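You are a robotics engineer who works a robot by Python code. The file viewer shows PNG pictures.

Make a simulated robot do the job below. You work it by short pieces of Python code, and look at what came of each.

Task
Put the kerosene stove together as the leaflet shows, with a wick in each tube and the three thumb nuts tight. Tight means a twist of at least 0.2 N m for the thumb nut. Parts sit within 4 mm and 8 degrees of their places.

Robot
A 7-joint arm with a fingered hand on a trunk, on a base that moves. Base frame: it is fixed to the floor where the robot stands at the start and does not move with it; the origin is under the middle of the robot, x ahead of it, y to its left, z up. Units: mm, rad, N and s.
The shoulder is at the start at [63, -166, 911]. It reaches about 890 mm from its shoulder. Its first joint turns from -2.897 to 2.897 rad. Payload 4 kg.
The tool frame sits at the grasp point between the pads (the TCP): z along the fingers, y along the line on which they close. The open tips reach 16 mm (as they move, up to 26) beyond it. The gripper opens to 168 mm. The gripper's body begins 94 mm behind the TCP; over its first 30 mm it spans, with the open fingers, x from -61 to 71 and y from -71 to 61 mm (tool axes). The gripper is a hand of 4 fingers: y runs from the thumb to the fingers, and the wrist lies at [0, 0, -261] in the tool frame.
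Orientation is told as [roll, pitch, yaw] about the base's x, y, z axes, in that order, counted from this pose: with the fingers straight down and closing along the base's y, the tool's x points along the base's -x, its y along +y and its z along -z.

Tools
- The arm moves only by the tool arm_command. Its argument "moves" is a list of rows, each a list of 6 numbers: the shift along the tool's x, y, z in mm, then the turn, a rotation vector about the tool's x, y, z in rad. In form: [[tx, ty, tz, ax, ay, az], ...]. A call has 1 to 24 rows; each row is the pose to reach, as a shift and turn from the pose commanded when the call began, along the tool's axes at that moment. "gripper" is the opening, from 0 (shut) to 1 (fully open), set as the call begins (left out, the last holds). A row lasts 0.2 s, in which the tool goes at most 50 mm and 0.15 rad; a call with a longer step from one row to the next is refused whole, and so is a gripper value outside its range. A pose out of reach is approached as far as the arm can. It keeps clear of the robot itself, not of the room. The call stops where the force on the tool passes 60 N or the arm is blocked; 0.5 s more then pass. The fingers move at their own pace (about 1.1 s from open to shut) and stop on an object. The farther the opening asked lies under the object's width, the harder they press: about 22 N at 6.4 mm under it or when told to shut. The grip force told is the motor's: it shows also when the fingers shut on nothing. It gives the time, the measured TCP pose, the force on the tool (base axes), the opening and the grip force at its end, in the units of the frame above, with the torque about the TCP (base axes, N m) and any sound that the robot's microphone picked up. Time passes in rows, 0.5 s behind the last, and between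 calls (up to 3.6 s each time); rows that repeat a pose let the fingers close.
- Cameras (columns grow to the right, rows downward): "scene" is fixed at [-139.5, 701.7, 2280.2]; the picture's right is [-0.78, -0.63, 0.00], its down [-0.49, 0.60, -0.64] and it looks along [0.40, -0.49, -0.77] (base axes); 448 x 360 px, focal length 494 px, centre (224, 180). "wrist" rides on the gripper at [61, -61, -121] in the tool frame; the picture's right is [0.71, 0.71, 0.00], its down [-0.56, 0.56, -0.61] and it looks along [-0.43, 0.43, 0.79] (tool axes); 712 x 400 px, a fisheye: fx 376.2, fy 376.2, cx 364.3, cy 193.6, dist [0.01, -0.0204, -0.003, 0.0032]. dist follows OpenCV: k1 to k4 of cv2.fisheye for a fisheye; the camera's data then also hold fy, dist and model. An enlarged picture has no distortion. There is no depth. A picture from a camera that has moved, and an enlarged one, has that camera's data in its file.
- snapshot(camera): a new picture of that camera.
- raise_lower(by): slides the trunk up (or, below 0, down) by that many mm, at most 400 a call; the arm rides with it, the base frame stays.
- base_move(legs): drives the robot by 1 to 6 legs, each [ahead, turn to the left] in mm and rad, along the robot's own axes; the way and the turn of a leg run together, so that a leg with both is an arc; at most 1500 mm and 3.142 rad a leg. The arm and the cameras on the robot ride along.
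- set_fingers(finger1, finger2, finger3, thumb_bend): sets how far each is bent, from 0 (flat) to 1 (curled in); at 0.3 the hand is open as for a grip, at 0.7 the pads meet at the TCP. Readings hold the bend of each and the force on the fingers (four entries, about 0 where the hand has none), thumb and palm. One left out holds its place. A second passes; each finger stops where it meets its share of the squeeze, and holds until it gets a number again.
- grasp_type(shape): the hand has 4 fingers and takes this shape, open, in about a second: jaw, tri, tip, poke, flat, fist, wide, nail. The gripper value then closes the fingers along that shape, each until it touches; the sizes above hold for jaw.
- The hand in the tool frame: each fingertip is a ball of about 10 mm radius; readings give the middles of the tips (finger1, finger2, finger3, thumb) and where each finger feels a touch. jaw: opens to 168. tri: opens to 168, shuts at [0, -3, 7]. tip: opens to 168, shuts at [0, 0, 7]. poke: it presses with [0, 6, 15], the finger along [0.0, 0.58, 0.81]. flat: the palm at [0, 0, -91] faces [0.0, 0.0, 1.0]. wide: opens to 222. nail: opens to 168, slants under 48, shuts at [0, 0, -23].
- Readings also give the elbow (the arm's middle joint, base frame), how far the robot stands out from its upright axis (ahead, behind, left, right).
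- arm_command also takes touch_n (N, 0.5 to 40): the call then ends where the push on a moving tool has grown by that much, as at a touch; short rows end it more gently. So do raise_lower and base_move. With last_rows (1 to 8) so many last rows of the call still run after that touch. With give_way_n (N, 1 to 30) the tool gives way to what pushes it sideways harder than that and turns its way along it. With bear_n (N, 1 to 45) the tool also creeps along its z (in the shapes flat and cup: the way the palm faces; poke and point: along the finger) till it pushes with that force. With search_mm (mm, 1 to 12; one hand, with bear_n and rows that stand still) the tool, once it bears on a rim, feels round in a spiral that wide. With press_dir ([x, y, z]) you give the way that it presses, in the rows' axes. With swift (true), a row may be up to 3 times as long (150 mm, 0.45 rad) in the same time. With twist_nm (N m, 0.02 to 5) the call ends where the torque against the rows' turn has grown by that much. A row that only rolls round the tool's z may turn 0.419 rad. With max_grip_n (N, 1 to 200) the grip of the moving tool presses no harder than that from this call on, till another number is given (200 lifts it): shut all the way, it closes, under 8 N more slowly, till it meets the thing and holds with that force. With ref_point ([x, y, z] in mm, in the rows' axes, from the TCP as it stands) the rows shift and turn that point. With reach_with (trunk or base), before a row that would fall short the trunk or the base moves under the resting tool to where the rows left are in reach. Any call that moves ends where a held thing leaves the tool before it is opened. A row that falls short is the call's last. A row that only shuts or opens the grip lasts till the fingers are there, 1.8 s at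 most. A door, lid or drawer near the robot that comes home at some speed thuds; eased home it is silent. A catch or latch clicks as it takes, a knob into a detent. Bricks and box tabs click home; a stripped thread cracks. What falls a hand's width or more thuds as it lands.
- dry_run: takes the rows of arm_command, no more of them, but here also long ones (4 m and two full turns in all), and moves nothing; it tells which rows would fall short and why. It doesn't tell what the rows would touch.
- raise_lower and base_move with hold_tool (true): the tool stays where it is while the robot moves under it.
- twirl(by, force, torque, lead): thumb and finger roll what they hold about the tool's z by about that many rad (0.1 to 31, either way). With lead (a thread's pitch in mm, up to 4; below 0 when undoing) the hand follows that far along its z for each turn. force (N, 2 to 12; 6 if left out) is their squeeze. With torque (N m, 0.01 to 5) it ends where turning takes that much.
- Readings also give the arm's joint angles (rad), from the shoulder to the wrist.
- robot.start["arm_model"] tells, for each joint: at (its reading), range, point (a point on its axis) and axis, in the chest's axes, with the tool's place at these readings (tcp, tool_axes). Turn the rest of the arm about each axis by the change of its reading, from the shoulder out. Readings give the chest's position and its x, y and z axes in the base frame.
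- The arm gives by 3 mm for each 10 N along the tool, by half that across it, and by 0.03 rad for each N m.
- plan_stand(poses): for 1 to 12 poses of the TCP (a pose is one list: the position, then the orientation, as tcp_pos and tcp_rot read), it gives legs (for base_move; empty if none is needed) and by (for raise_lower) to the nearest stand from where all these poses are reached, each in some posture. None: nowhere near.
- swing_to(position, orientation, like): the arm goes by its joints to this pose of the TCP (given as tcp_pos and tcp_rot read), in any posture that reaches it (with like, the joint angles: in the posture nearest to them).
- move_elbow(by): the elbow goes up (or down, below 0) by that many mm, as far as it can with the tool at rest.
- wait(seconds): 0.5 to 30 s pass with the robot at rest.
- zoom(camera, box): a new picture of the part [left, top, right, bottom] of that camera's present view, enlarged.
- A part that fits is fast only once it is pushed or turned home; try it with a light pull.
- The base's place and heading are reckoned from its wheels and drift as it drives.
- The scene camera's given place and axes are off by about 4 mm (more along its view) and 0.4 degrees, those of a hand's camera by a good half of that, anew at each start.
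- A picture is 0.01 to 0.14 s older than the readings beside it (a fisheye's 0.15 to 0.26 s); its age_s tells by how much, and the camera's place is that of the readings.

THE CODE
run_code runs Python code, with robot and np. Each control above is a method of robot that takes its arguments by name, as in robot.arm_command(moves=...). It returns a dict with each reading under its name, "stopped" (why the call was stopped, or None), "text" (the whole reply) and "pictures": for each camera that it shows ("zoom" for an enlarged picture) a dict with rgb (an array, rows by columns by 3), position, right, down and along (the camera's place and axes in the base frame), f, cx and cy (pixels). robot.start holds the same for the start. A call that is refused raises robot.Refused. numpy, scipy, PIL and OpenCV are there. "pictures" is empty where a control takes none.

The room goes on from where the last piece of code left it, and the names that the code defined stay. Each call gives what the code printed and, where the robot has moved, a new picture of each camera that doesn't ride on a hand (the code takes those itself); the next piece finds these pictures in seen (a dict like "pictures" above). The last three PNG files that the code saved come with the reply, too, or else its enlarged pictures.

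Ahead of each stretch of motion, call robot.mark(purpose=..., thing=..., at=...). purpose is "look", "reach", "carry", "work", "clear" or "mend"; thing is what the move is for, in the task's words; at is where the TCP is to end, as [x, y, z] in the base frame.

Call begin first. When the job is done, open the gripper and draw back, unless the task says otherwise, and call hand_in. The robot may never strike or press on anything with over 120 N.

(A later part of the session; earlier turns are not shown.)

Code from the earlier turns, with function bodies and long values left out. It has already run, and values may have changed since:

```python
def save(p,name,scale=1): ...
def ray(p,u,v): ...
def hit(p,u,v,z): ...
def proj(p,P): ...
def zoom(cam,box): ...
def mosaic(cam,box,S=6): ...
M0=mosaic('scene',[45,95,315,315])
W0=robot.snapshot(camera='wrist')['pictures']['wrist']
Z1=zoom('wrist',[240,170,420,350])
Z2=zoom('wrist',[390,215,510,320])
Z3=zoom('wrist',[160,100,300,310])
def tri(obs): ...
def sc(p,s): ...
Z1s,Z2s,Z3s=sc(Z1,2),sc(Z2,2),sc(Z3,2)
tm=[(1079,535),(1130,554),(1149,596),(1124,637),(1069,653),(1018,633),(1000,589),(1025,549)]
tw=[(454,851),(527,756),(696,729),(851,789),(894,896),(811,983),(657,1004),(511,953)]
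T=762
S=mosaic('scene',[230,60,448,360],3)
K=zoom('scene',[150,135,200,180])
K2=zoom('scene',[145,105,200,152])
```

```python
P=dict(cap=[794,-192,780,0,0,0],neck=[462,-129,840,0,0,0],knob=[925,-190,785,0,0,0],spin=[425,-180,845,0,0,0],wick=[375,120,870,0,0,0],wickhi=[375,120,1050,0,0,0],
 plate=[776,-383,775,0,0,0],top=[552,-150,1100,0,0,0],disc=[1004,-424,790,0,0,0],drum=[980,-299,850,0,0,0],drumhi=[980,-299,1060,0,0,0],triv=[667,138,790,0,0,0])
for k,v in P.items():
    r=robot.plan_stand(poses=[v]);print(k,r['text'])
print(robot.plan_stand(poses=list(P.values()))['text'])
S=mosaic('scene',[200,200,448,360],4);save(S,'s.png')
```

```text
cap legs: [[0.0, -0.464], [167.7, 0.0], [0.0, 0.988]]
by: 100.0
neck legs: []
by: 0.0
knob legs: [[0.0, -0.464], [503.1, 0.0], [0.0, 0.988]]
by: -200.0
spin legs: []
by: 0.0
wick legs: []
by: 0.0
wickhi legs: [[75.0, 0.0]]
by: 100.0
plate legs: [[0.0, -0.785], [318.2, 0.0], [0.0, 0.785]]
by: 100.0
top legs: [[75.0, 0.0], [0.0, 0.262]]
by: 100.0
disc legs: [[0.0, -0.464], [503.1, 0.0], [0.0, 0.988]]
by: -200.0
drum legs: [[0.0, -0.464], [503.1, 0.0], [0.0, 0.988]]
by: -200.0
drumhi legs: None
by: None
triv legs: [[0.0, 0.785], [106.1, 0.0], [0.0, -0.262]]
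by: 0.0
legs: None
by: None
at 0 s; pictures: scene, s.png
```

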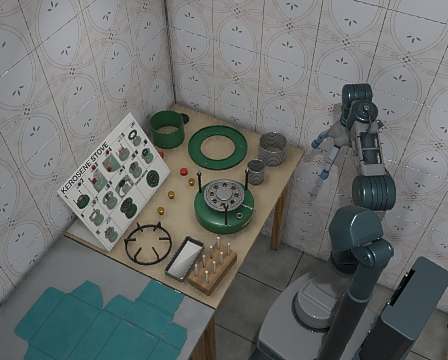

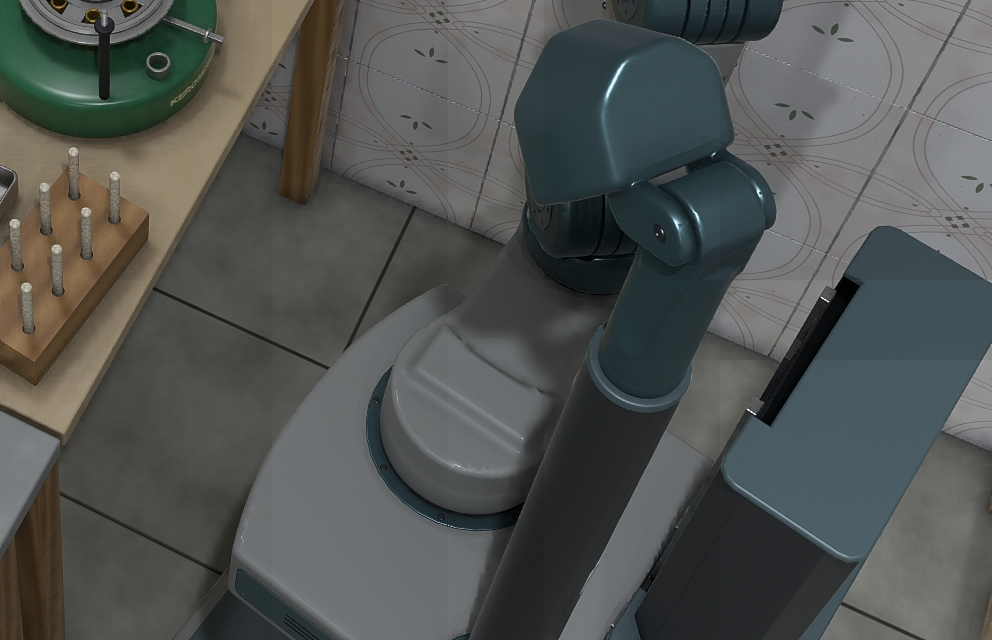

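```python
for z in (300,500,600,700,750,800,850):
    print(z,'j1cap',hit(S,465,425,z),'ring',hit(S,368,420,z),'FL',hit(S,234,555,z),'FR',hit(S,440,286,z),'front',hit(S,310,390,z))
A=zoom('wrist',[380,0,712,260]);save(A,'a.png',1.5)
S2=mosaic('scene',[150,250,330,360],6);save(S2,'s.png')
```

```text
300 j1cap [ 139.5 -268.1  300. ] ring [ 223.4 -207.3  300. ] FL [246.5   2.7 300. ] FR [ 251.6 -392.7  300. ] front [ 291.8 -196.6  300. ]
500 j1cap [ 111.4 -170.1  500. ] ring [ 186.8 -115.5  500. ] FL [207.5  73.3 500. ] FR [ 212.1 -282.2  500. ] front [ 248.3 -105.9  500. ]
600 j1cap [  97.3 -121.2  600. ] ring [168.4 -69.6 600. ] FL [188.  108.6 600. ] FR [ 192.3 -226.9  600. ] front [226.5 -60.5 600. ]
700 j1cap [ 83.2 -72.2 700. ] ring [150.1 -23.7 700. ] FL [168.5 143.9 700. ] FR [ 172.6 -171.6  700. ] front [204.7 -15.1 700. ]
750 j1cap [ 76.1 -47.7 750. ] ring [140.9  -0.7 750. ] FL [158.8 161.6 750. ] FR [ 162.7 -144.   750. ] front [193.8   7.5 750. ]
800 j1cap [ 69.1 -23.2 800. ] ring [131.8  22.2 800. ] FL [149.  179.2 800. ] FR [ 152.8 -116.4  800. ] front [182.9  30.2 800. ]
850 j1cap [ 62.    1.3 850. ] ring [122.6  45.2 850. ] FL [139.3 196.9 850. ] FR [142.9 -88.7 850. ] front [172.   52.9 850. ]
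at 0 s; pictures: a.png, s.png
```

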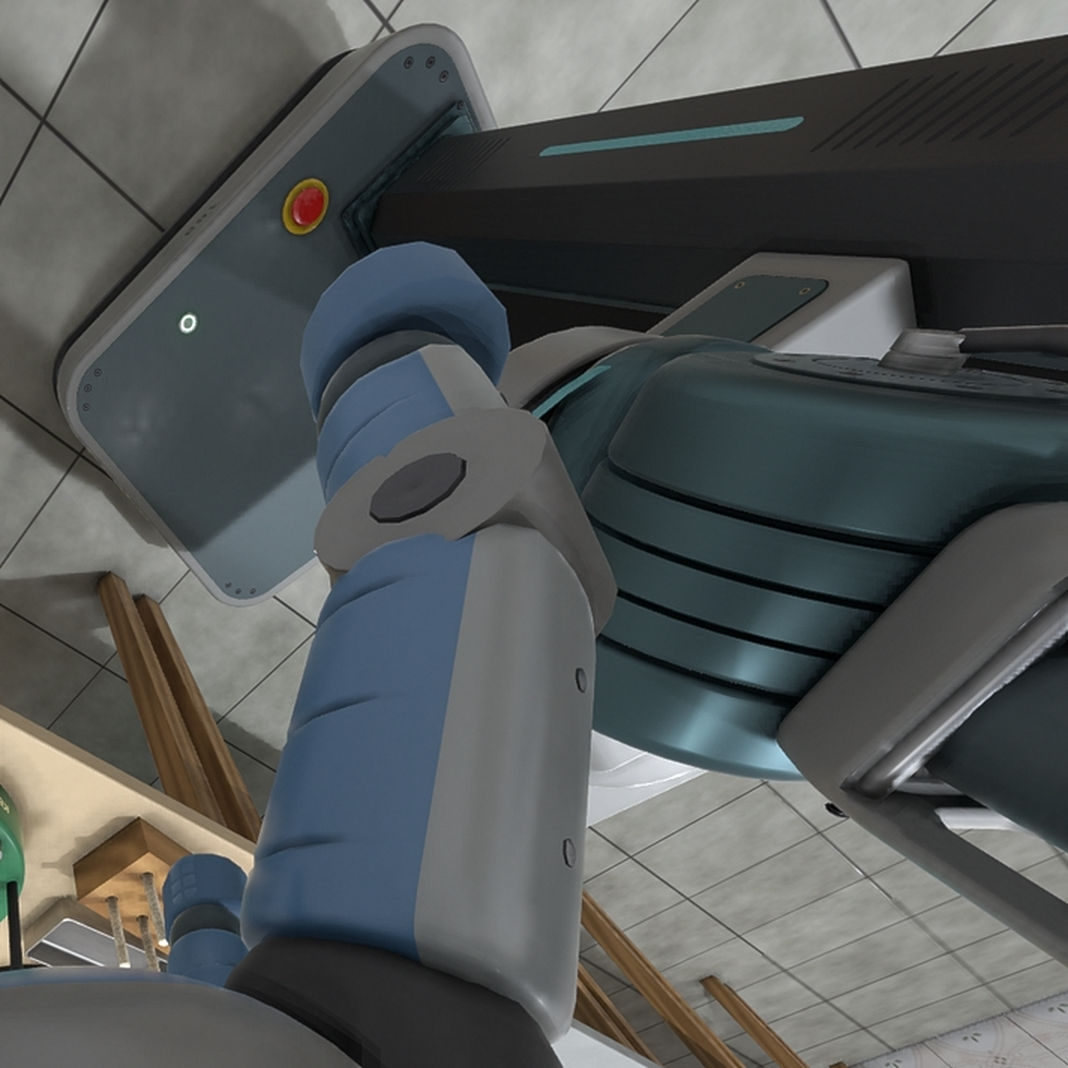

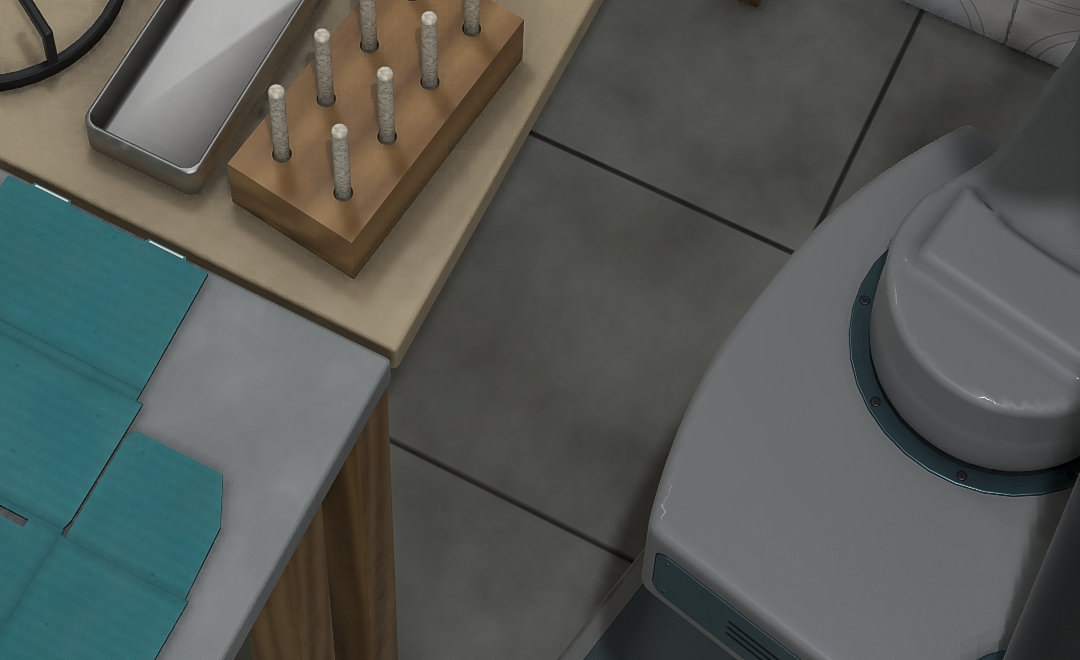

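```python
As=sc(A,1.5)
for z in (150,200,250):
    print(z,[hit(As,u,v,z)[:2] for u,v in [(60,390),(75,445),(215,597),(255,603),(385,35),(430,25),(470,55)]])
print('left leg foot',hit(As,100,578,0),hit(As,118,574,0))
print('right leg foot',hit(M0,1350,918,0),hit(M0,1390,936,0))
print('wall foot',hit(M0,1295,830,0),hit(M0,1620,960,0))
th=np.radians(12.0);Ea=np.array([np.cos(th),np.sin(th),0]);Eb=np.array([-np.sin(th),np.cos(th),0])
def ab(P):P=np.asarray(P,float);return np.array([P@Ea,P@Eb,P[2]])
def xy(a,b,z):return a*Ea+b*Eb+np.array([0,0,z])
for P_ in [hit(As,100,578,0),hit(As,118,574,0),hit(M0,1350,918,0),hit(M0,1390,936,0),hit(M0,1295,830,0),hit(M0,1620,960,0),hit(M0,1558,330,T),hit(M0,1027,1285,T),hit(M0,780,50,T),hit(M0,113,832,T)]: print(ab(P_))
from scipy.spatial.transform import Rotation as Rot
R0=np.diag([-1.,1,-1])
def R_of(rpy):return Rot.from_euler('xyz',rpy).as_matrix()@R0
def rpy_of(R):return Rot.from_matrix(R@R0).as_euler('xyz')
def orient(yaw_deg,tilt_deg=0,lean_dir_deg=0):
    # wrist leans toward lean_dir (base azimuth)
    R=Rot.from_euler('z',np.radians(yaw_deg)).as_matrix()@R0
    d=np.radians(lean_dir_deg);ax=np.array([-np.sin(d),np.cos(d),0])
    return Rot.from_rotvec(ax*np.radians(tilt_deg)).as_matrix()@R
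def test(stand,poses):
    o=xy(stand[0],stand[1],0);Rz=Rot.from_euler('z',-np.radians(stand[2])).as_matrix()
    out=[]
    for k,(p,R) in poses.items():
        q=Rz@(np.array(p)-o);v=[float(x) for x in list(q)+list(rpy_of(Rz@R))];out.append(v)
        print(k,robot.plan_stand(poses=[v])['text'].replace('\n',' '))
    print('all',robot.plan_stand(poses=out[:12])['text'].replace('\n',' '))
poses=dict(cap=([794,-192,780],orient(-33)),neck=([462,-129,845],orient(-33)),knob=([925,-190,785],orient(-33,25,230)),spin=([420,-182,845],orient(13,20,193)),wickhi=([375,120,1050],orient(-33)),
 tube=([507,-143,885],orient(-33)),top=([552,-150,1080],orient(-33)),disc=([1004,-424,790],orient(-33,16,175)),drum=([980,-299,850],orient(-33,8,185)),triv=([667,138,790],orient(-33)),outer=([578,-493,840],orient(-33)),nut=([483,-78,960],orient(-33)))
test((105,-345,12),poses)
```

```text
150 [array([ 228.6, -202.9]), array([ 260.1, -132.2]), array([247.7, 219.7]), array([205.9, 276.9]), array([-246.5, -217.6]), array([-284.2, -190.6]), array([-305.9, -136.6])]
200 [array([ 226.5, -213.3]), array([ 256.6, -145.9]), array([244.7, 189.4]), array([204.9, 243.9]), array([-226.3, -227.3]), array([-262.2, -201.5]), array([-282.8, -150.1])]
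250 [array([ 224.4, -223.7]), array([ 253. , -159.6]), array([241.7, 159.1]), array([203.9, 211. ]), array([-206., -237.]), array([-240.2, -212.5]), array([-259.7, -163.6])]
left leg foot [388.5 124.1   0. ] [359.7 141.7   0. ]
right leg foot [ 554.5 -542.9    0. ] [ 516.  -550.3    0. ]
wall foot [ 648.3 -587.3    0. ] [ 343.9 -658.5    0. ]
[405.8  40.7   0. ]
[381.3  63.9   0. ]
[ 429.5 -646.4    0. ]
[ 390.3 -645.5    0. ]
[ 512.  -709.3    0. ]
[ 199.4 -715.6    0. ]
[ 352.4 -694.9  762. ]
[352.1 102.5 762. ]
[ 983.7 -697.3  762. ]
[983.5  95.9 762. ]
cap legs: [[0.0, 0.785], [106.1, 0.0], [0.0, -0.785]] by: 100.0
neck legs: [] by: 0.0
knob legs: [[75.0, 0.0], [0.0, 0.262]] by: 0.0
spin legs: [[-75.0, 0.0]] by: 0.0
wickhi legs: [[0.0, -1.571], [-225.0, 0.0], [0.0, 1.571]] by: 100.0
tube legs: [] by: 0.0
top legs: [[75.0, 0.0]] by: 100.0
disc legs: [[0.0, -0.785], [212.1, 0.0], [0.0, 0.785]] by: 100.0
drum legs: [[0.0, -0.464], [167.7, 0.0], [0.0, 0.988]] by: 0.0
triv legs: [[0.0, 1.326], [309.2, 0.0], [0.0, -1.326]] by: 100.0
outer legs: [] by: 0.0
nut legs: [] by: 100.0
all legs: None by: None
at 0 s; pictures: scene
```

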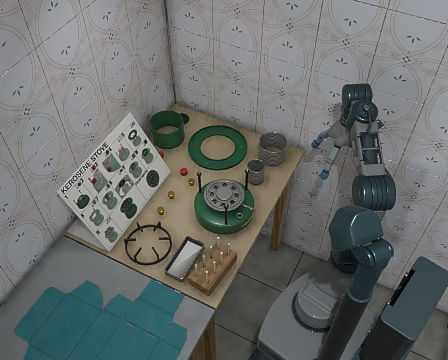

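```python
st=robot.start
cmdP=np.array(st['tcp_pos']);cmdR=R_of(st['tcp_rot'])
def row(p,R,P0=None,Rb=None):
    P0=cmdP if P0 is None else P0;Rb=cmdR if Rb is None else Rb
    return [float(x) for x in list(Rb.T@(np.asarray(p,float)-P0))+list(Rot.from_matrix(Rb.T@R).as_rotvec())]
def test2(stand,poses,dz=0):
    o=xy(stand[0],stand[1],dz);Rz=Rot.from_euler('z',-np.radians(stand[2])).as_matrix()
    for k,(p,R) in poses.items():
        q=Rz@(np.array(p)-o)
        r=robot.dry_run(moves=[row([480,-150,950],orient(-20)),row(q,Rz@R)])
        print(k,q,r['text'].replace('\n',' '));
test2((105,-345,12),poses,100)
```

```text
cap [631.7  -7.9 680. ] every row is in reach fingertips at the last pose, as now bent (base frame): [[564.0, 59.0, 672.0], [696.0, 59.0, 672.0], [696.0, -72.0, 672.0], [564.0, -72.0, 672.0]]
neck [320.1 122.8 745. ] every row is in reach fingertips at the last pose, as now bent (base frame): [[253.0, 189.0, 738.0], [384.0, 190.0, 738.0], [384.0, 58.0, 738.0], [253.0, 58.0, 738.0]]
knob [760.3 -33.2 685. ] every row is in reach fingertips at the last pose, as now bent (base frame): [[696.0, 36.0, 673.0], [820.0, 31.0, 716.0], [826.0, -96.0, 682.0], [702.0, -90.0, 638.0]]
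spin [268.   79.7 745. ] would fall short: row 2 (row 2: joint 2, 4 at its end (1 is at the shoulder); short by 59.0 mm and 0.087 rad; the last pose is in reach with the trunk moved by -250.0 mm; with reach_with the robot looks for a place from which the rows are in reach) fingertips at the last pose, as now bent (base frame): [[181.0, 79.0, 707.0], [267.0, 174.0, 738.0], [356.0, 82.0, 770.0], [271.0, -12.0, 738.0]]
wickhi [286.8 384.4 950. ] every row is in reach fingertips at the last pose, as now bent (base frame): [[220.0, 451.0, 943.0], [351.0, 451.0, 943.0], [351.0, 319.0, 943.0], [220.0, 319.0, 943.0]]
tube [361.2  99.7 785. ] every row is in reach fingertips at the last pose, as now bent (base frame): [[294.0, 166.0, 778.0], [425.0, 166.0, 778.0], [426.0, 35.0, 777.0], [294.0, 35.0, 778.0]]
top [403.8  83.5 980. ] every row is in reach fingertips at the last pose, as now bent (base frame): [[337.0, 150.0, 973.0], [469.0, 150.0, 972.0], [469.0, 19.0, 972.0], [337.0, 18.0, 973.0]]
disc [ 788.9 -278.5  690. ] every row is in reach fingertips at the last pose, as now bent (base frame): [[727.0, -213.0, 659.0], [854.0, -211.0, 693.0], [852.0, -342.0, 704.0], [725.0, -344.0, 669.0]]
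drum [ 791.4 -151.2  750. ] every row is in reach fingertips at the last pose, as now bent (base frame): [[726.0, -84.0, 731.0], [856.0, -84.0, 749.0], [856.0, -216.0, 751.0], [726.0, -216.0, 733.0]]
triv [576.1 341.3 690. ] every row is in reach fingertips at the last pose, as now bent (base frame): [[508.0, 408.0, 683.0], [640.0, 408.0, 682.0], [640.0, 277.0, 682.0], [509.0, 277.0, 683.0]]
outer [ 357.9 -257.4  740. ] every row is in reach fingertips at the last pose, as now bent (base frame): [[291.0, -191.0, 732.0], [422.0, -191.0, 732.0], [423.0, -322.0, 732.0], [291.0, -322.0, 732.0]]
nut [351.2 168.3 860. ] every row is in reach fingertips at the last pose, as now bent (base frame): [[284.0, 235.0, 853.0], [416.0, 235.0, 853.0], [416.0, 103.0, 853.0], [284.0, 103.0, 853.0]]
at 0 s; pictures: scene
```

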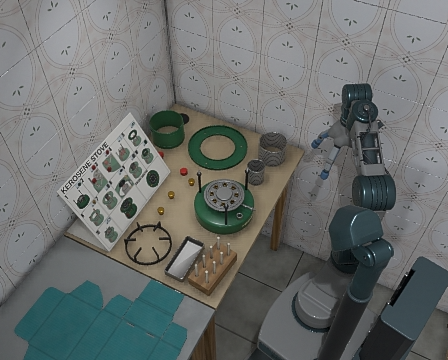

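```python
np.set_printoptions(precision=2,suppress=True,linewidth=170)
START=dict(M0=M0,Z1=Z1,Z2=Z2,Z3=Z3,W0=W0)
START['Zb']=zoom('wrist',[270,235,390,335])
last=None
def show(r,keys=('time_s','tcp_pos','tcp_rot','force','ft_torque','gripper_width','finger_force','joint angles','elbow','robot x, y, heading','trunk travel left (down, up)')):
    global last
    last=r
    print('stopped:',r['stopped'],'|',' '.join(f"{k}={r[k]}" for k in keys if k in r))
tgt=xy(45,-355,0);o=np.array([5,-2.6,0]);d=tgt-o
hd=np.arctan2(-d[1],-d[0]);L=np.hypot(d[0],d[1]);print(tgt,hd,L)
robot.mark(purpose='reach',thing='filler cap',at=[794,-192,785])
r=robot.raise_lower(by=110);show(r)
r=robot.base_move(legs=[[0,float(hd-0.002)],[float(-L),0],[0,-0.85]]);print(r['text']);last=r
```

```text
[ 117.83 -337.89    0.  ] 1.8953979944982633 353.76050930249903
stopped: None | time_s=1.9 tcp_pos=[246.0, -363.1, 1200.9] tcp_rot=[-0.002, -0.002, -0.001] force=[0.3, 0.4, 0.0] ft_torque=[-0.03, 0.01, 0.02] gripper_width=168.0 finger_force=0.1 joint angles=[1.552, -0.728, -0.148, 1.497, -0.005, 1.792, -2.389] elbow=[62.2, -163.4, 1364.0] robot x, y, heading=[5.0, -2.6, 0.002] trunk travel left (down, up)=[-585.0, 5.0]
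time_s: 14.9
tcp_pos: [547.8, -259.0, 1202.2]
tcp_rot: [0.0, -0.001, 1.139]
force: [0.7, 0.3, 0.1]
ft_torque: [0.0, 0.01, 0.0]
gripper_width: 168.0
finger_force: 0.0
shape: jaw
bend: [0.3, 0.3, 0.3, 0.3]
finger forces: [0.0, 0.0, 0.0, 0.0, 0.1, 0.0]
fingertips: [[92.7, -0.1, 7.2], [0.1, 94.2, 7.6], [-93.0, 0.0, 7.2], [-0.1, -93.7, 7.0]]
joint angles: [1.55, -0.728, -0.15, 1.499, -0.003, 1.792, -2.389]
elbow: [289.1, -342.7, 1363.9]
trunk travel left (down, up): [-583.0, 7.0]
robot x, y, heading: [112.3, -331.1, 1.139]
stands out: [351.0, 255.0, 267.0, 467.0]
chest position: [117.1, -329.8, 1098.4]
chest axes: [[0.4194, 0.9078, 0.0], [-0.9078, 0.4194, 0.0001], [0.0001, -0.0001, 1.0]]
stops so far: 1
stopped in leg 3: the robot was blocked (the scanner: something stands in the base's way); the commanded pose is now the measured one
at 15 s; pictures: scene, 103_zoom.png
```

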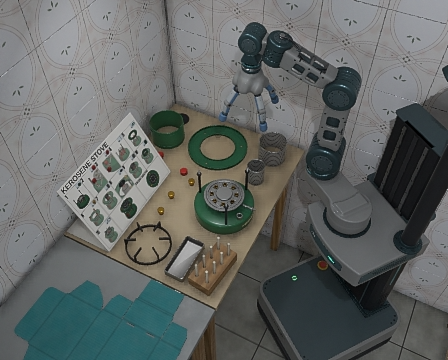

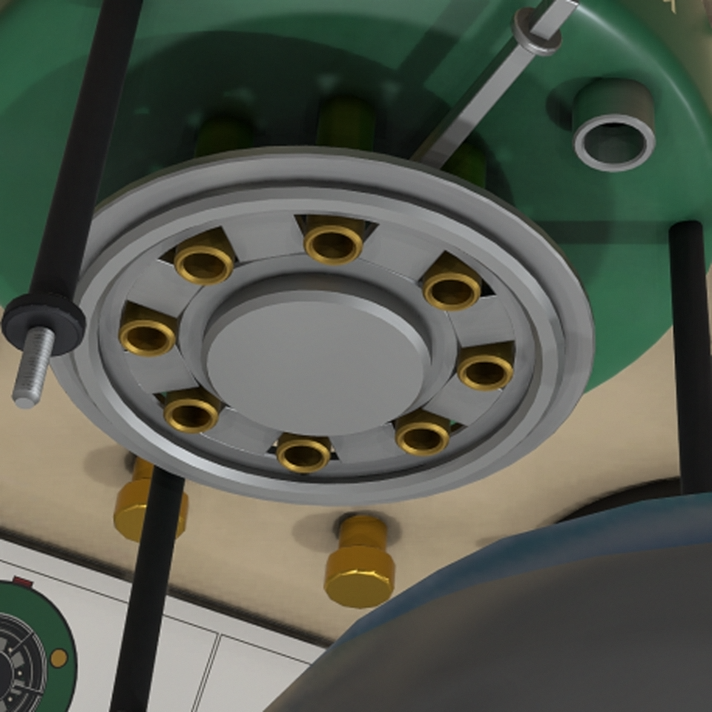

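```python
S=mosaic('scene',[230,90,448,360],5);save(S,'s.png')
W=robot.snapshot(camera='wrist')['pictures']['wrist'];save(W,'w.png',2)
```

```text
at 15 s; pictures: s.png, w.png
```

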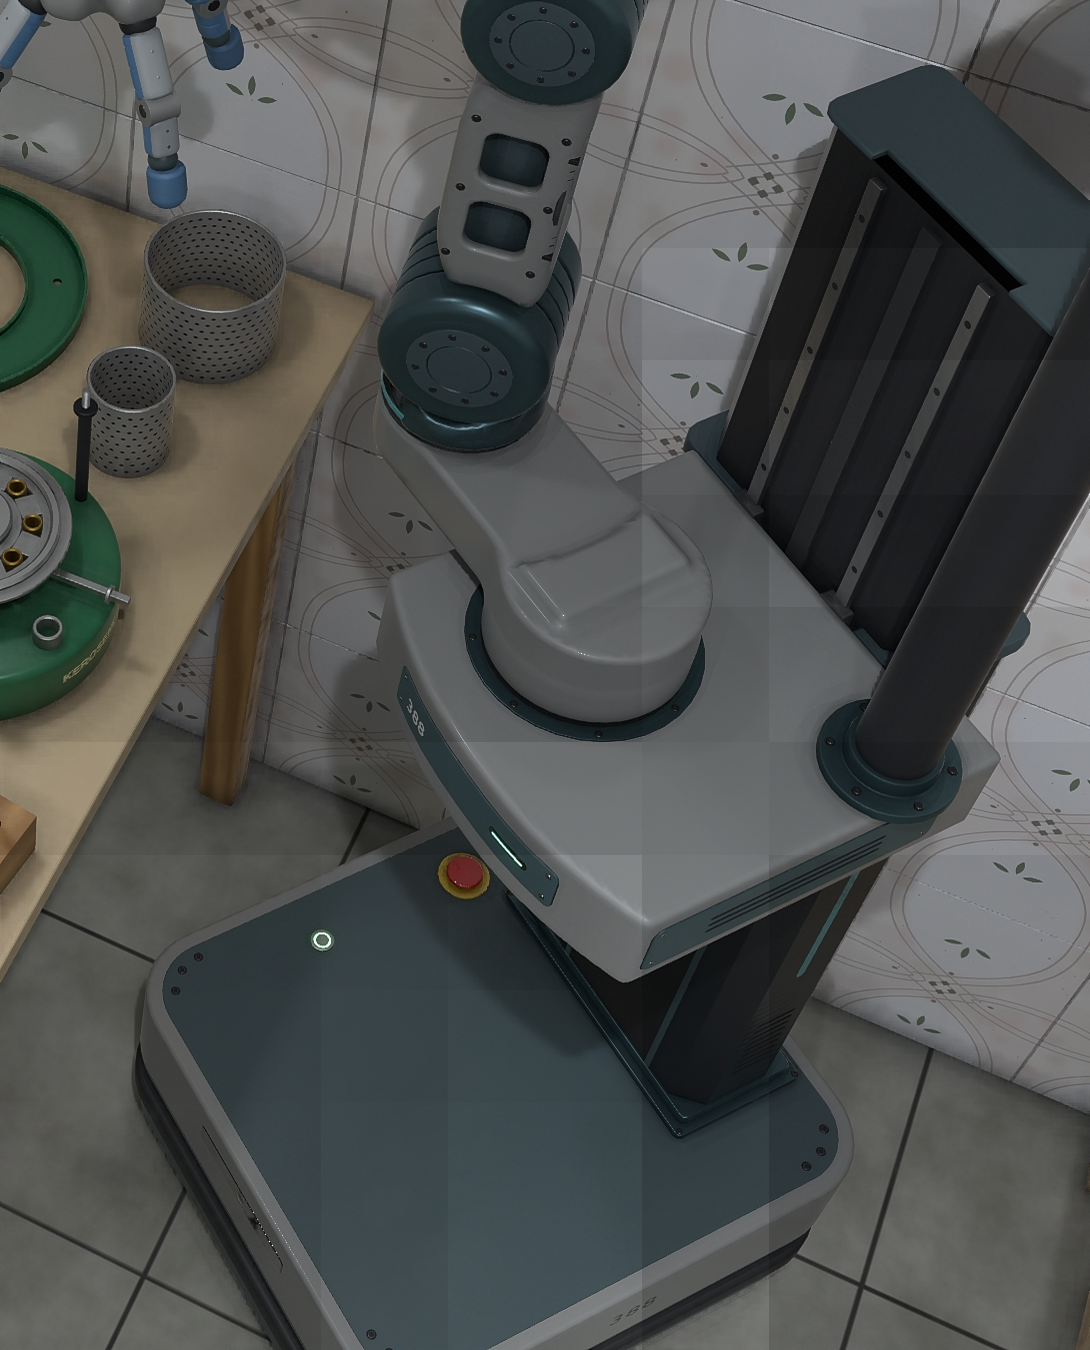

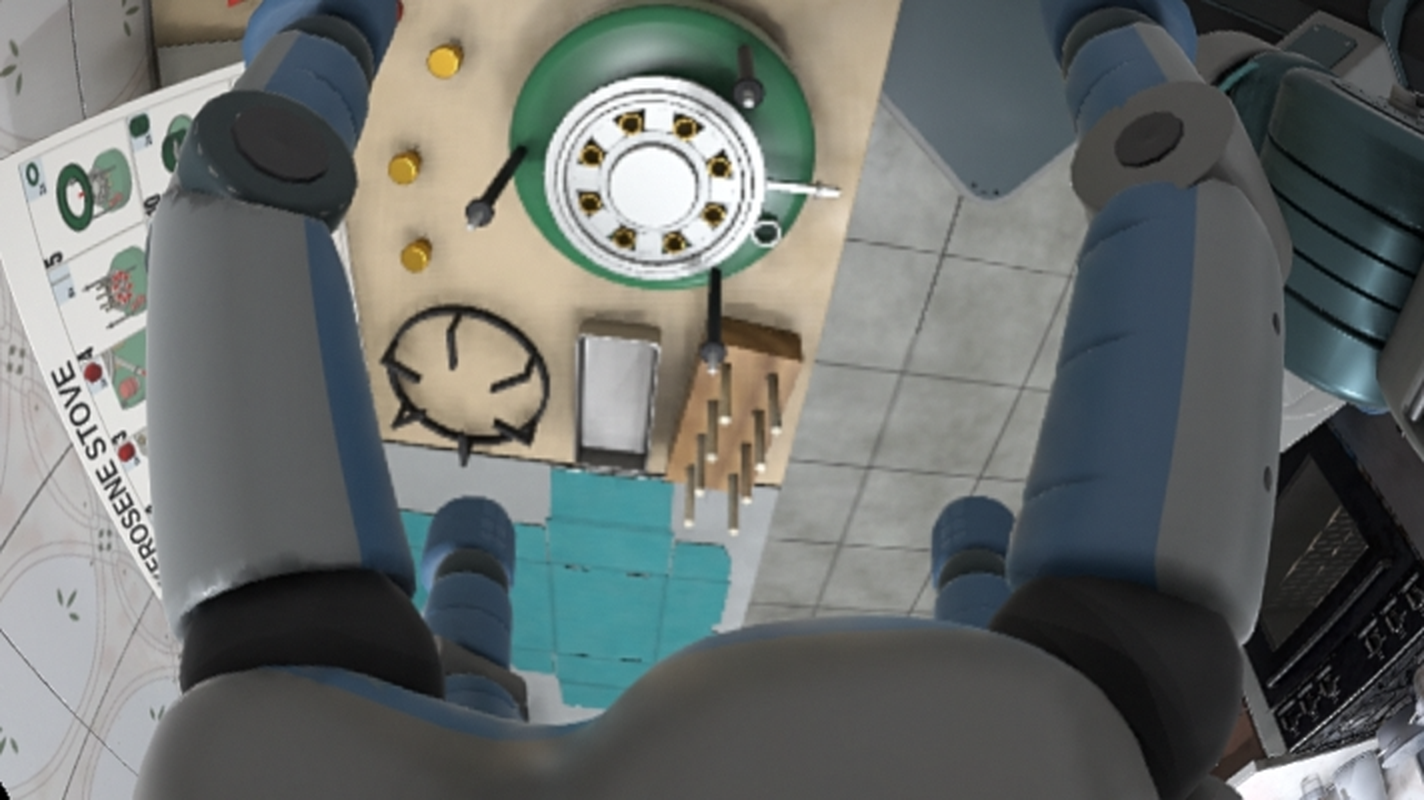

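```python
V1=dict(stove=zoom('wrist',[265,25,395,155]),wide=zoom('wrist',[170,0,430,270]),wicks=zoom('wrist',[310,150,430,270]),triv=zoom('wrist',[180,135,290,245]),nuts=zoom('wrist',[170,10,290,140]),W=W)
r=robot.base_move(legs=[[16,0],[14,-0.93]],hold_tool=True);print(r['text']);last=r
W=robot.snapshot(camera='wrist')['pictures']['wrist']
V2=dict(stove=zoom('wrist',[265,25,395,155]),wide=zoom('wrist',[170,0,430,270]),wicks=zoom('wrist',[310,150,430,270]),triv=zoom('wrist',[180,135,290,245]),nuts=zoom('wrist',[170,10,290,140]),W=W)
save(V2['stove'],'a.png',2);save(V2['wide'],'b.png',2)
```

```text
time_s: 23.9
tcp_pos: [548.4, -250.0, 1199.8]
tcp_rot: [-0.001, 0.007, 1.162]
force: [-0.8, 0.8, -0.6]
ft_torque: [0.02, 0.04, -0.03]
gripper_width: 168.0
finger_force: 0.0
shape: jaw
bend: [0.3, 0.3, 0.3, 0.3]
finger forces: [0.1, 0.1, 0.0, 0.1, 0.0, 0.0]
fingertips: [[92.7, -0.1, 7.2], [0.1, 94.2, 7.6], [-93.0, 0.0, 7.2], [-0.1, -93.7, 7.0]]
joint angles: [0.808, -1.136, -0.195, 1.543, -0.014, 1.796, -2.161]
elbow: [318.5, -391.4, 1363.3]
trunk travel left (down, up): [-583.0, 7.0]
robot x, y, heading: [134.2, -309.6, 0.228]
stands out: [506.0, 262.0, 267.0, 267.0]
chest position: [134.6, -306.5, 1098.8]
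chest axes: [[0.9742, 0.2255, -0.0001], [-0.2255, 0.9742, -0.0001], [0.0001, 0.0001, 1.0]]
stops so far: 1
at 24 s; pictures: scene, a.png, b.png
```

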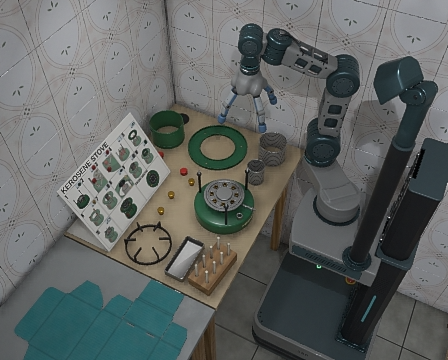

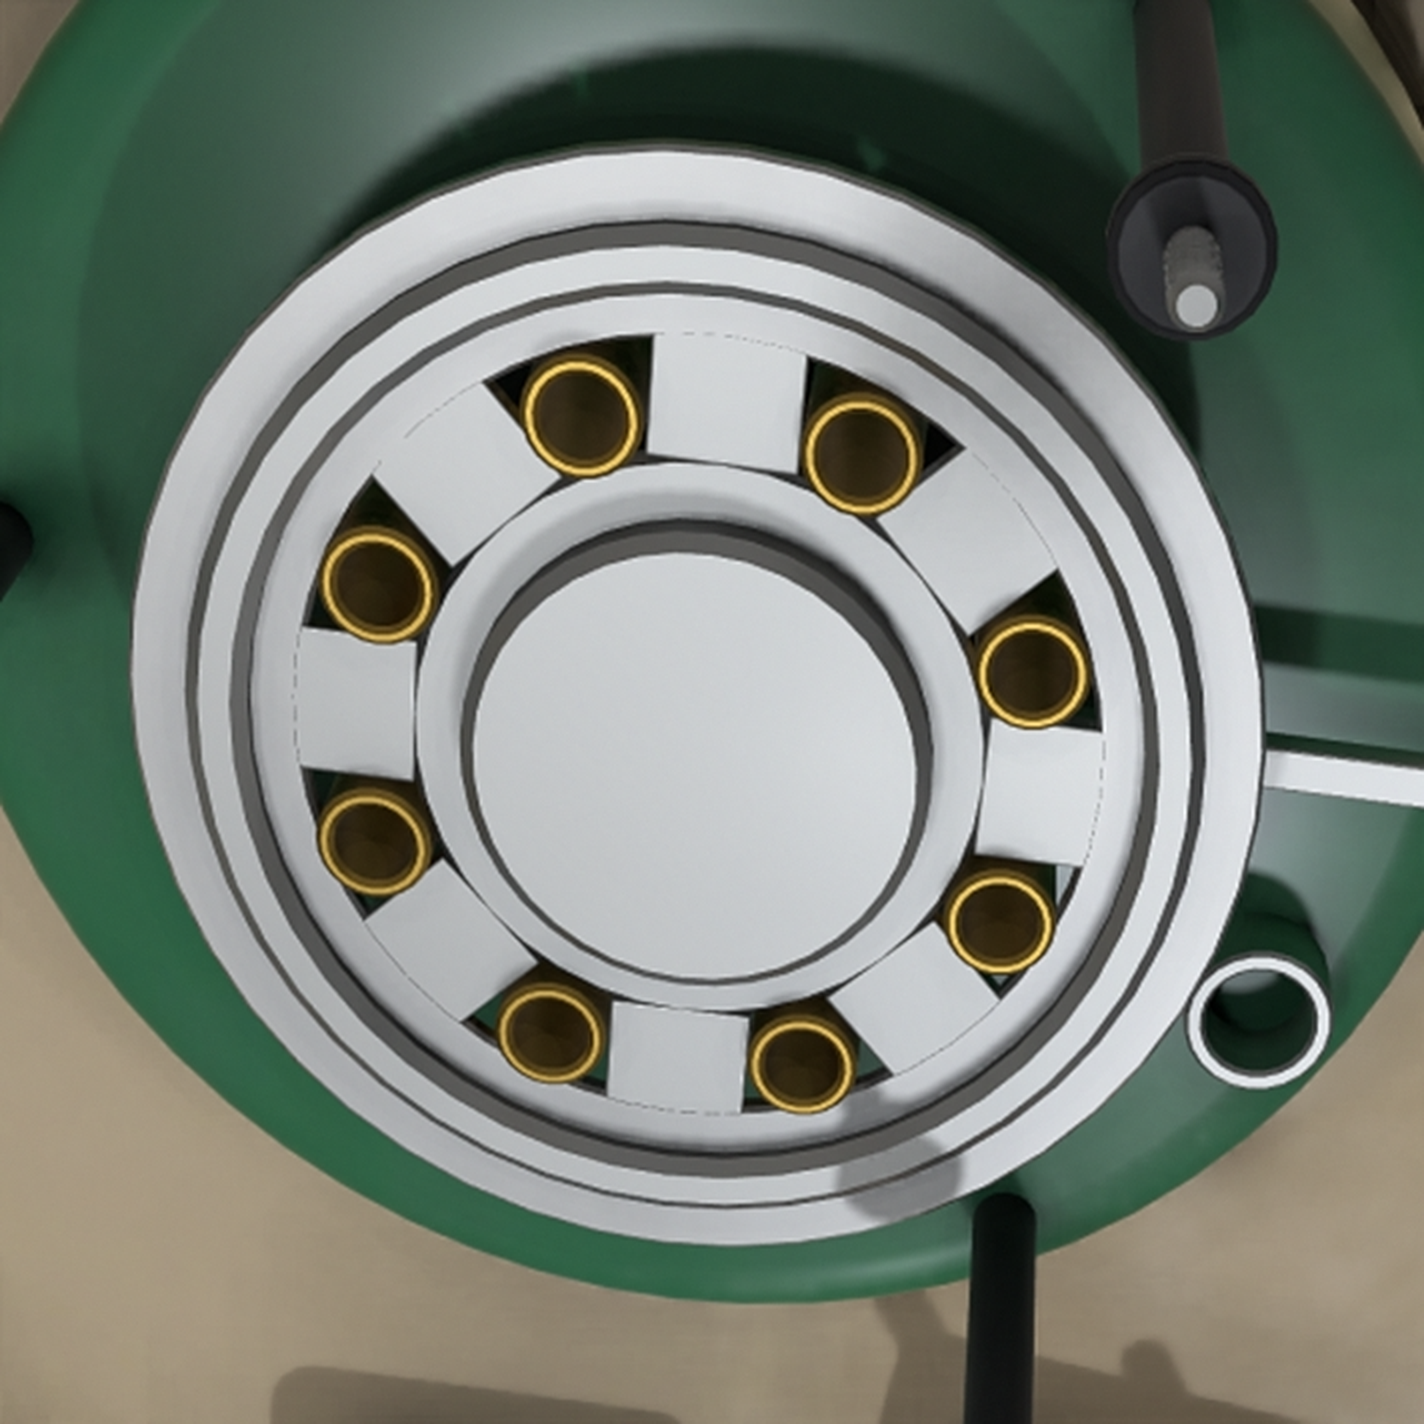

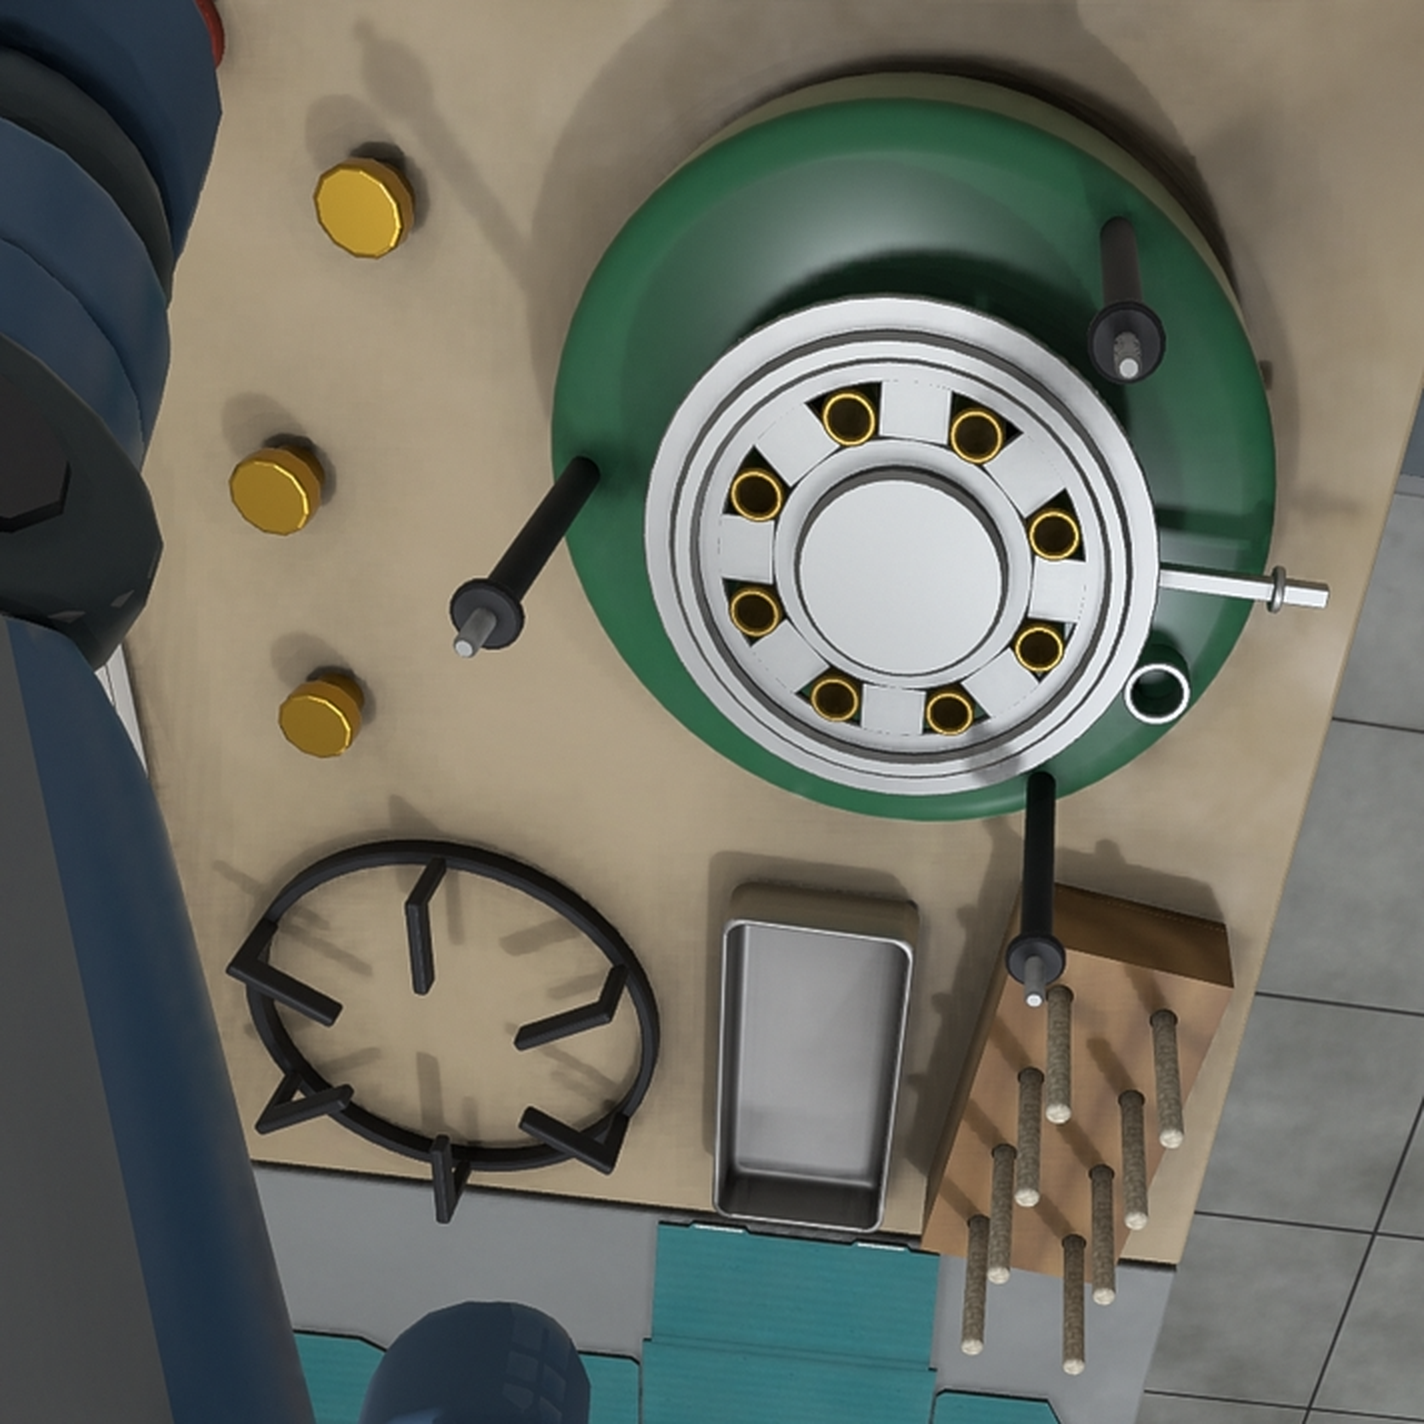

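```python
from scipy.spatial.transform import Slerp
def cur():
    return np.array(last['tcp_pos'],float),R_of(last['tcp_rot'])
def path(wps,step=45,astep=0.13,blend=25,start=None,ease=True):
    P0,Rb=cur() if start is None else start
    ps=[P0]+[np.array(w[0],float) for w in wps];Rs=[Rb]+[w[1] for w in wps]
    dp=[];dq=[]
    q0=Rot.from_matrix(Rb)
    for i in range(len(ps)-1):
        ang=np.linalg.norm(Rot.from_matrix(Rs[i].T@Rs[i+1]).as_rotvec())
        c=max(np.linalg.norm(ps[i+1]-ps[i])/step,ang/astep,1e-3);n=max(2,int(c*40))
        t=np.linspace(0,1,n,endpoint=False)
        dp.append(ps[i]+t[:,None]*(ps[i+1]-ps[i]));dq.append(Slerp([0,1],Rot.from_matrix([Rs[i],Rs[i+1]]))(t).as_quat())
    dp=np.vstack(dp+[ps[-1][None]]);dq=np.vstack(dq+[Rot.from_matrix(Rs[-1]).as_quat()[None]])
    for i in range(1,len(dq)):
        if dq[i]@dq[i-1]<0:dq[i]*=-1
    k=int(blend/step*40)
    if k>0 and len(wps)>1:
        def sm(a):
            a=np.vstack([np.repeat(a[:1],2*k,0),a,np.repeat(a[-1:],2*k,0)])
            return np.stack([np.convolve(a[:,j],np.ones(2*k+1)/(2*k+1),'valid') for j in range(a.shape[1])],1)
        dp,dq=sm(dp),sm(dq)
    RR=Rot.from_quat(dq)
    ds=np.maximum(np.linalg.norm(np.diff(dp,axis=0),axis=1)/step,(RR[:-1].inv()*RR[1:]).magnitude()/astep)
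    s=np.r_[0,np.cumsum(ds+1e-9)];tot=s[-1]
    if ease and tot>1.5:
        n=int(np.ceil(tot+1.0));w=np.ones(n);w[0]=0.55;w[-1]=0.45
    else:
        n=max(1,int(np.ceil(tot-1e-6)));w=np.ones(n)
    u=np.cumsum(w)/w.sum()*tot
    out=[]
    for x in u:
        p=np.array([np.interp(x,s,dp[:,j]) for j in range(3)]);q=np.array([np.interp(x,s,dq[:,j]) for j in range(4)])
        out.append((p,Rot.from_quat(q).as_matrix()))
    return out
def rows_of(pp,ref=None):
    P0,Rb=cur() if ref is None else ref
    return [row(p,R,P0,Rb) for p,R in pp]
def dry(wps,**kw):
    pp=path(wps,**kw);rr=rows_of(pp)
    if len(rr)>24: rr=[rr[int(i)] for i in np.linspace(0,len(rr)-1,24)]
    print(len(pp),'rows',robot.dry_run(moves=rr)['text'].split('fingertips')[0])
def go(wps,step=45,astep=0.13,blend=25,ease=True,hold=0,**kw):
    pp=path(wps,step,astep,blend,ease=ease);pp+= [pp[-1]]*hold
    while pp:
        n=len(pp) if len(pp)<=24 else int(np.ceil(len(pp)/np.ceil(len(pp)/24)))
        r=robot.arm_command(moves=rows_of(pp[:n]),**kw);show(r);kw.pop('gripper',None)
        if r['stopped']: print(r['text'].split('\n')[-1]);break
        pp=pp[n:]
    return r
def fing(r=None):
    r=r or last
    print({k:r[k] for k in r if k in('shape','bend','finger forces','fingertips','gripper_width','finger_force') or 'touch' in k or 'sound' in k})
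def snap(): return robot.snapshot(camera='wrist')['pictures']['wrist']
robot.mark(purpose='reach',thing='filler cap',at=[794,-192,785])
r=robot.grasp_type(shape='tip');show(r);fing()
save(snap(),'w.png',2)
S=zoom('scene',[215,55,295,140]);save(S,'s.png',2)
```

```text
stopped: None | time_s=24.8 tcp_pos=[548.2, -250.1, 1199.9] tcp_rot=[-0.001, 0.007, 1.162] force=[-0.4, 0.7, -0.3] ft_torque=[0.0, 0.01, -0.02] gripper_width=168.0 finger_force=0.1 joint angles=[0.808, -1.136, -0.195, 1.543, -0.012, 1.796, -2.162] elbow=[318.5, -391.4, 1363.3] robot x, y, heading=[134.2, -309.6, 0.23] trunk travel left (down, up)=[-583.0, 7.0]
{'gripper_width': 168.0, 'finger_force': 0.1, 'shape': 'tip', 'bend': [0.06, 0.3, 0.06, 0.3], 'finger forces': [0.0, 0.1, 0.0, 0.0, 0.1, 0.1], 'fingertips': [[122.6, 0.0, -10.7], [0.1, 94.2, 7.6], [-122.0, 0.3, -11.1], [-0.1, -93.7, 7.0]]}
at 25 s; pictures: scene, w.png, s.png
```

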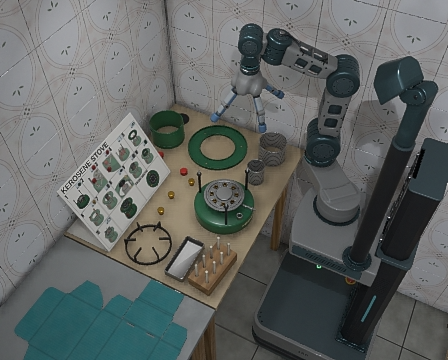

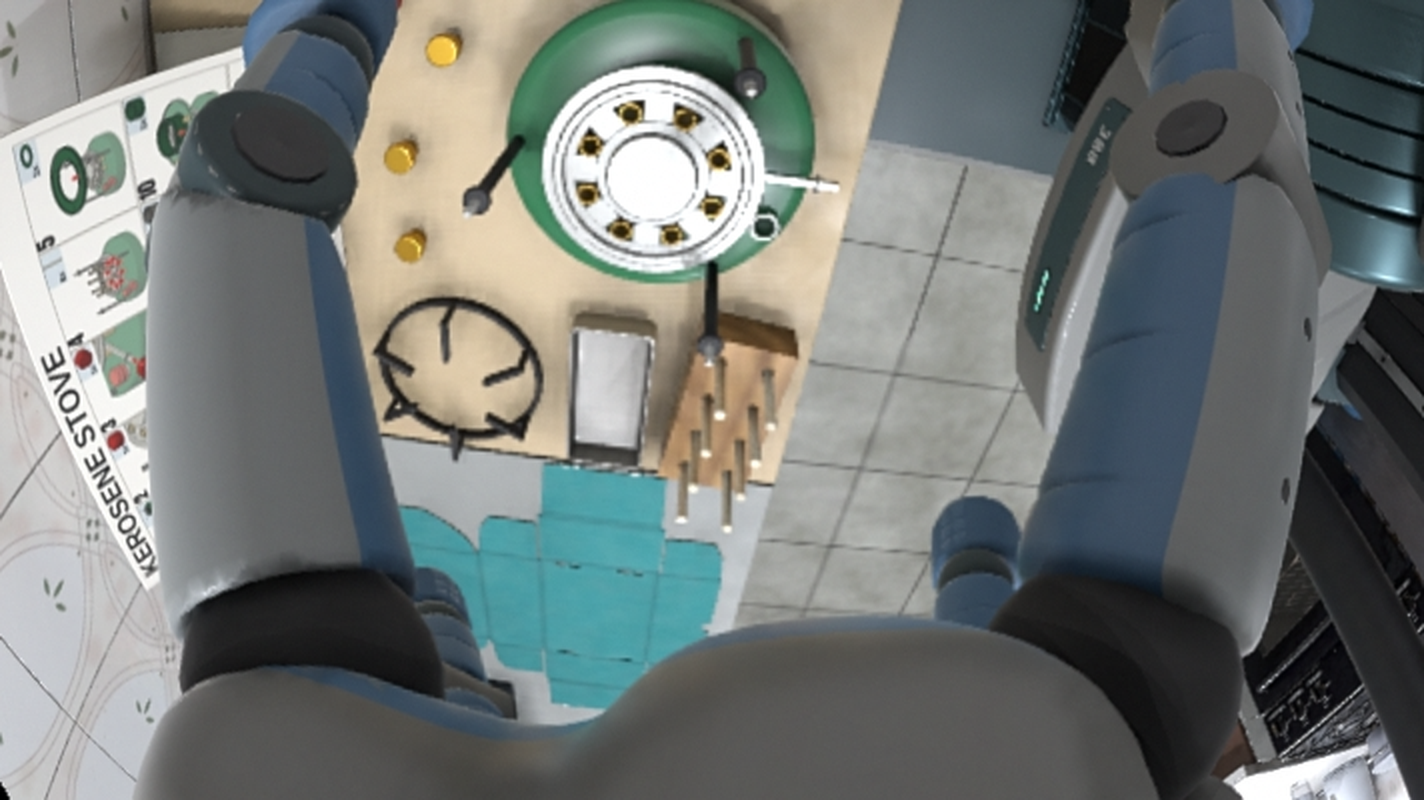

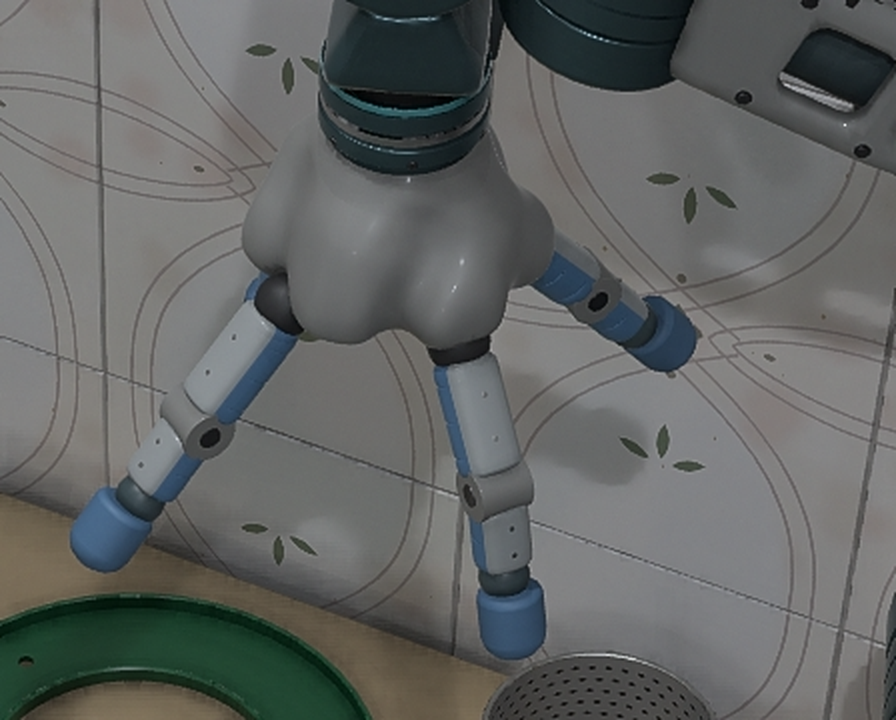

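```python
Rcap=orient(-48,11,132)
capP=np.array([794,-192,785.])
wps=[([745,-160,1030],Rcap),(capP-Rcap[:,2]*110,Rcap)]
dry(wps)
r=go(wps,gripper=0.33,blend=40);fing()
W=snap();save(W,'w.png',2)
```

```text
20 rows every row is in reach

stopped: None | time_s=29.2 tcp_pos=[779.9, -175.4, 894.0] tcp_rot=[0.001, -0.193, -0.843] force=[-0.8, -0.4, -0.1] ft_torque=[-0.01, -0.02, 0.02] gripper_width=56.5 finger_force=0.0 joint angles=[0.848, -1.009, 1.459, 0.017, -1.424, 1.754, 1.077] elbow=[572.1, -291.2, 1093.7] robot x, y, heading=[134.2, -309.6, 0.23] trunk travel left (down, up)=[-583.0, 7.0]
{'gripper_width': 56.5, 'finger_force': 0.0, 'shape': 'tip', 'bend': [0.04, 0.57, 0.04, 0.56], 'finger forces': [0.0, 0.0, 0.0, 0.0, 0.1, 0.0], 'fingertips': [[124.5, -0.9, -13.2], [0.2, 36.3, 7.1], [-124.6, -0.4, -13.2], [-0.5, -38.3, 7.0]]}
at 29 s; pictures: scene, w.png
```

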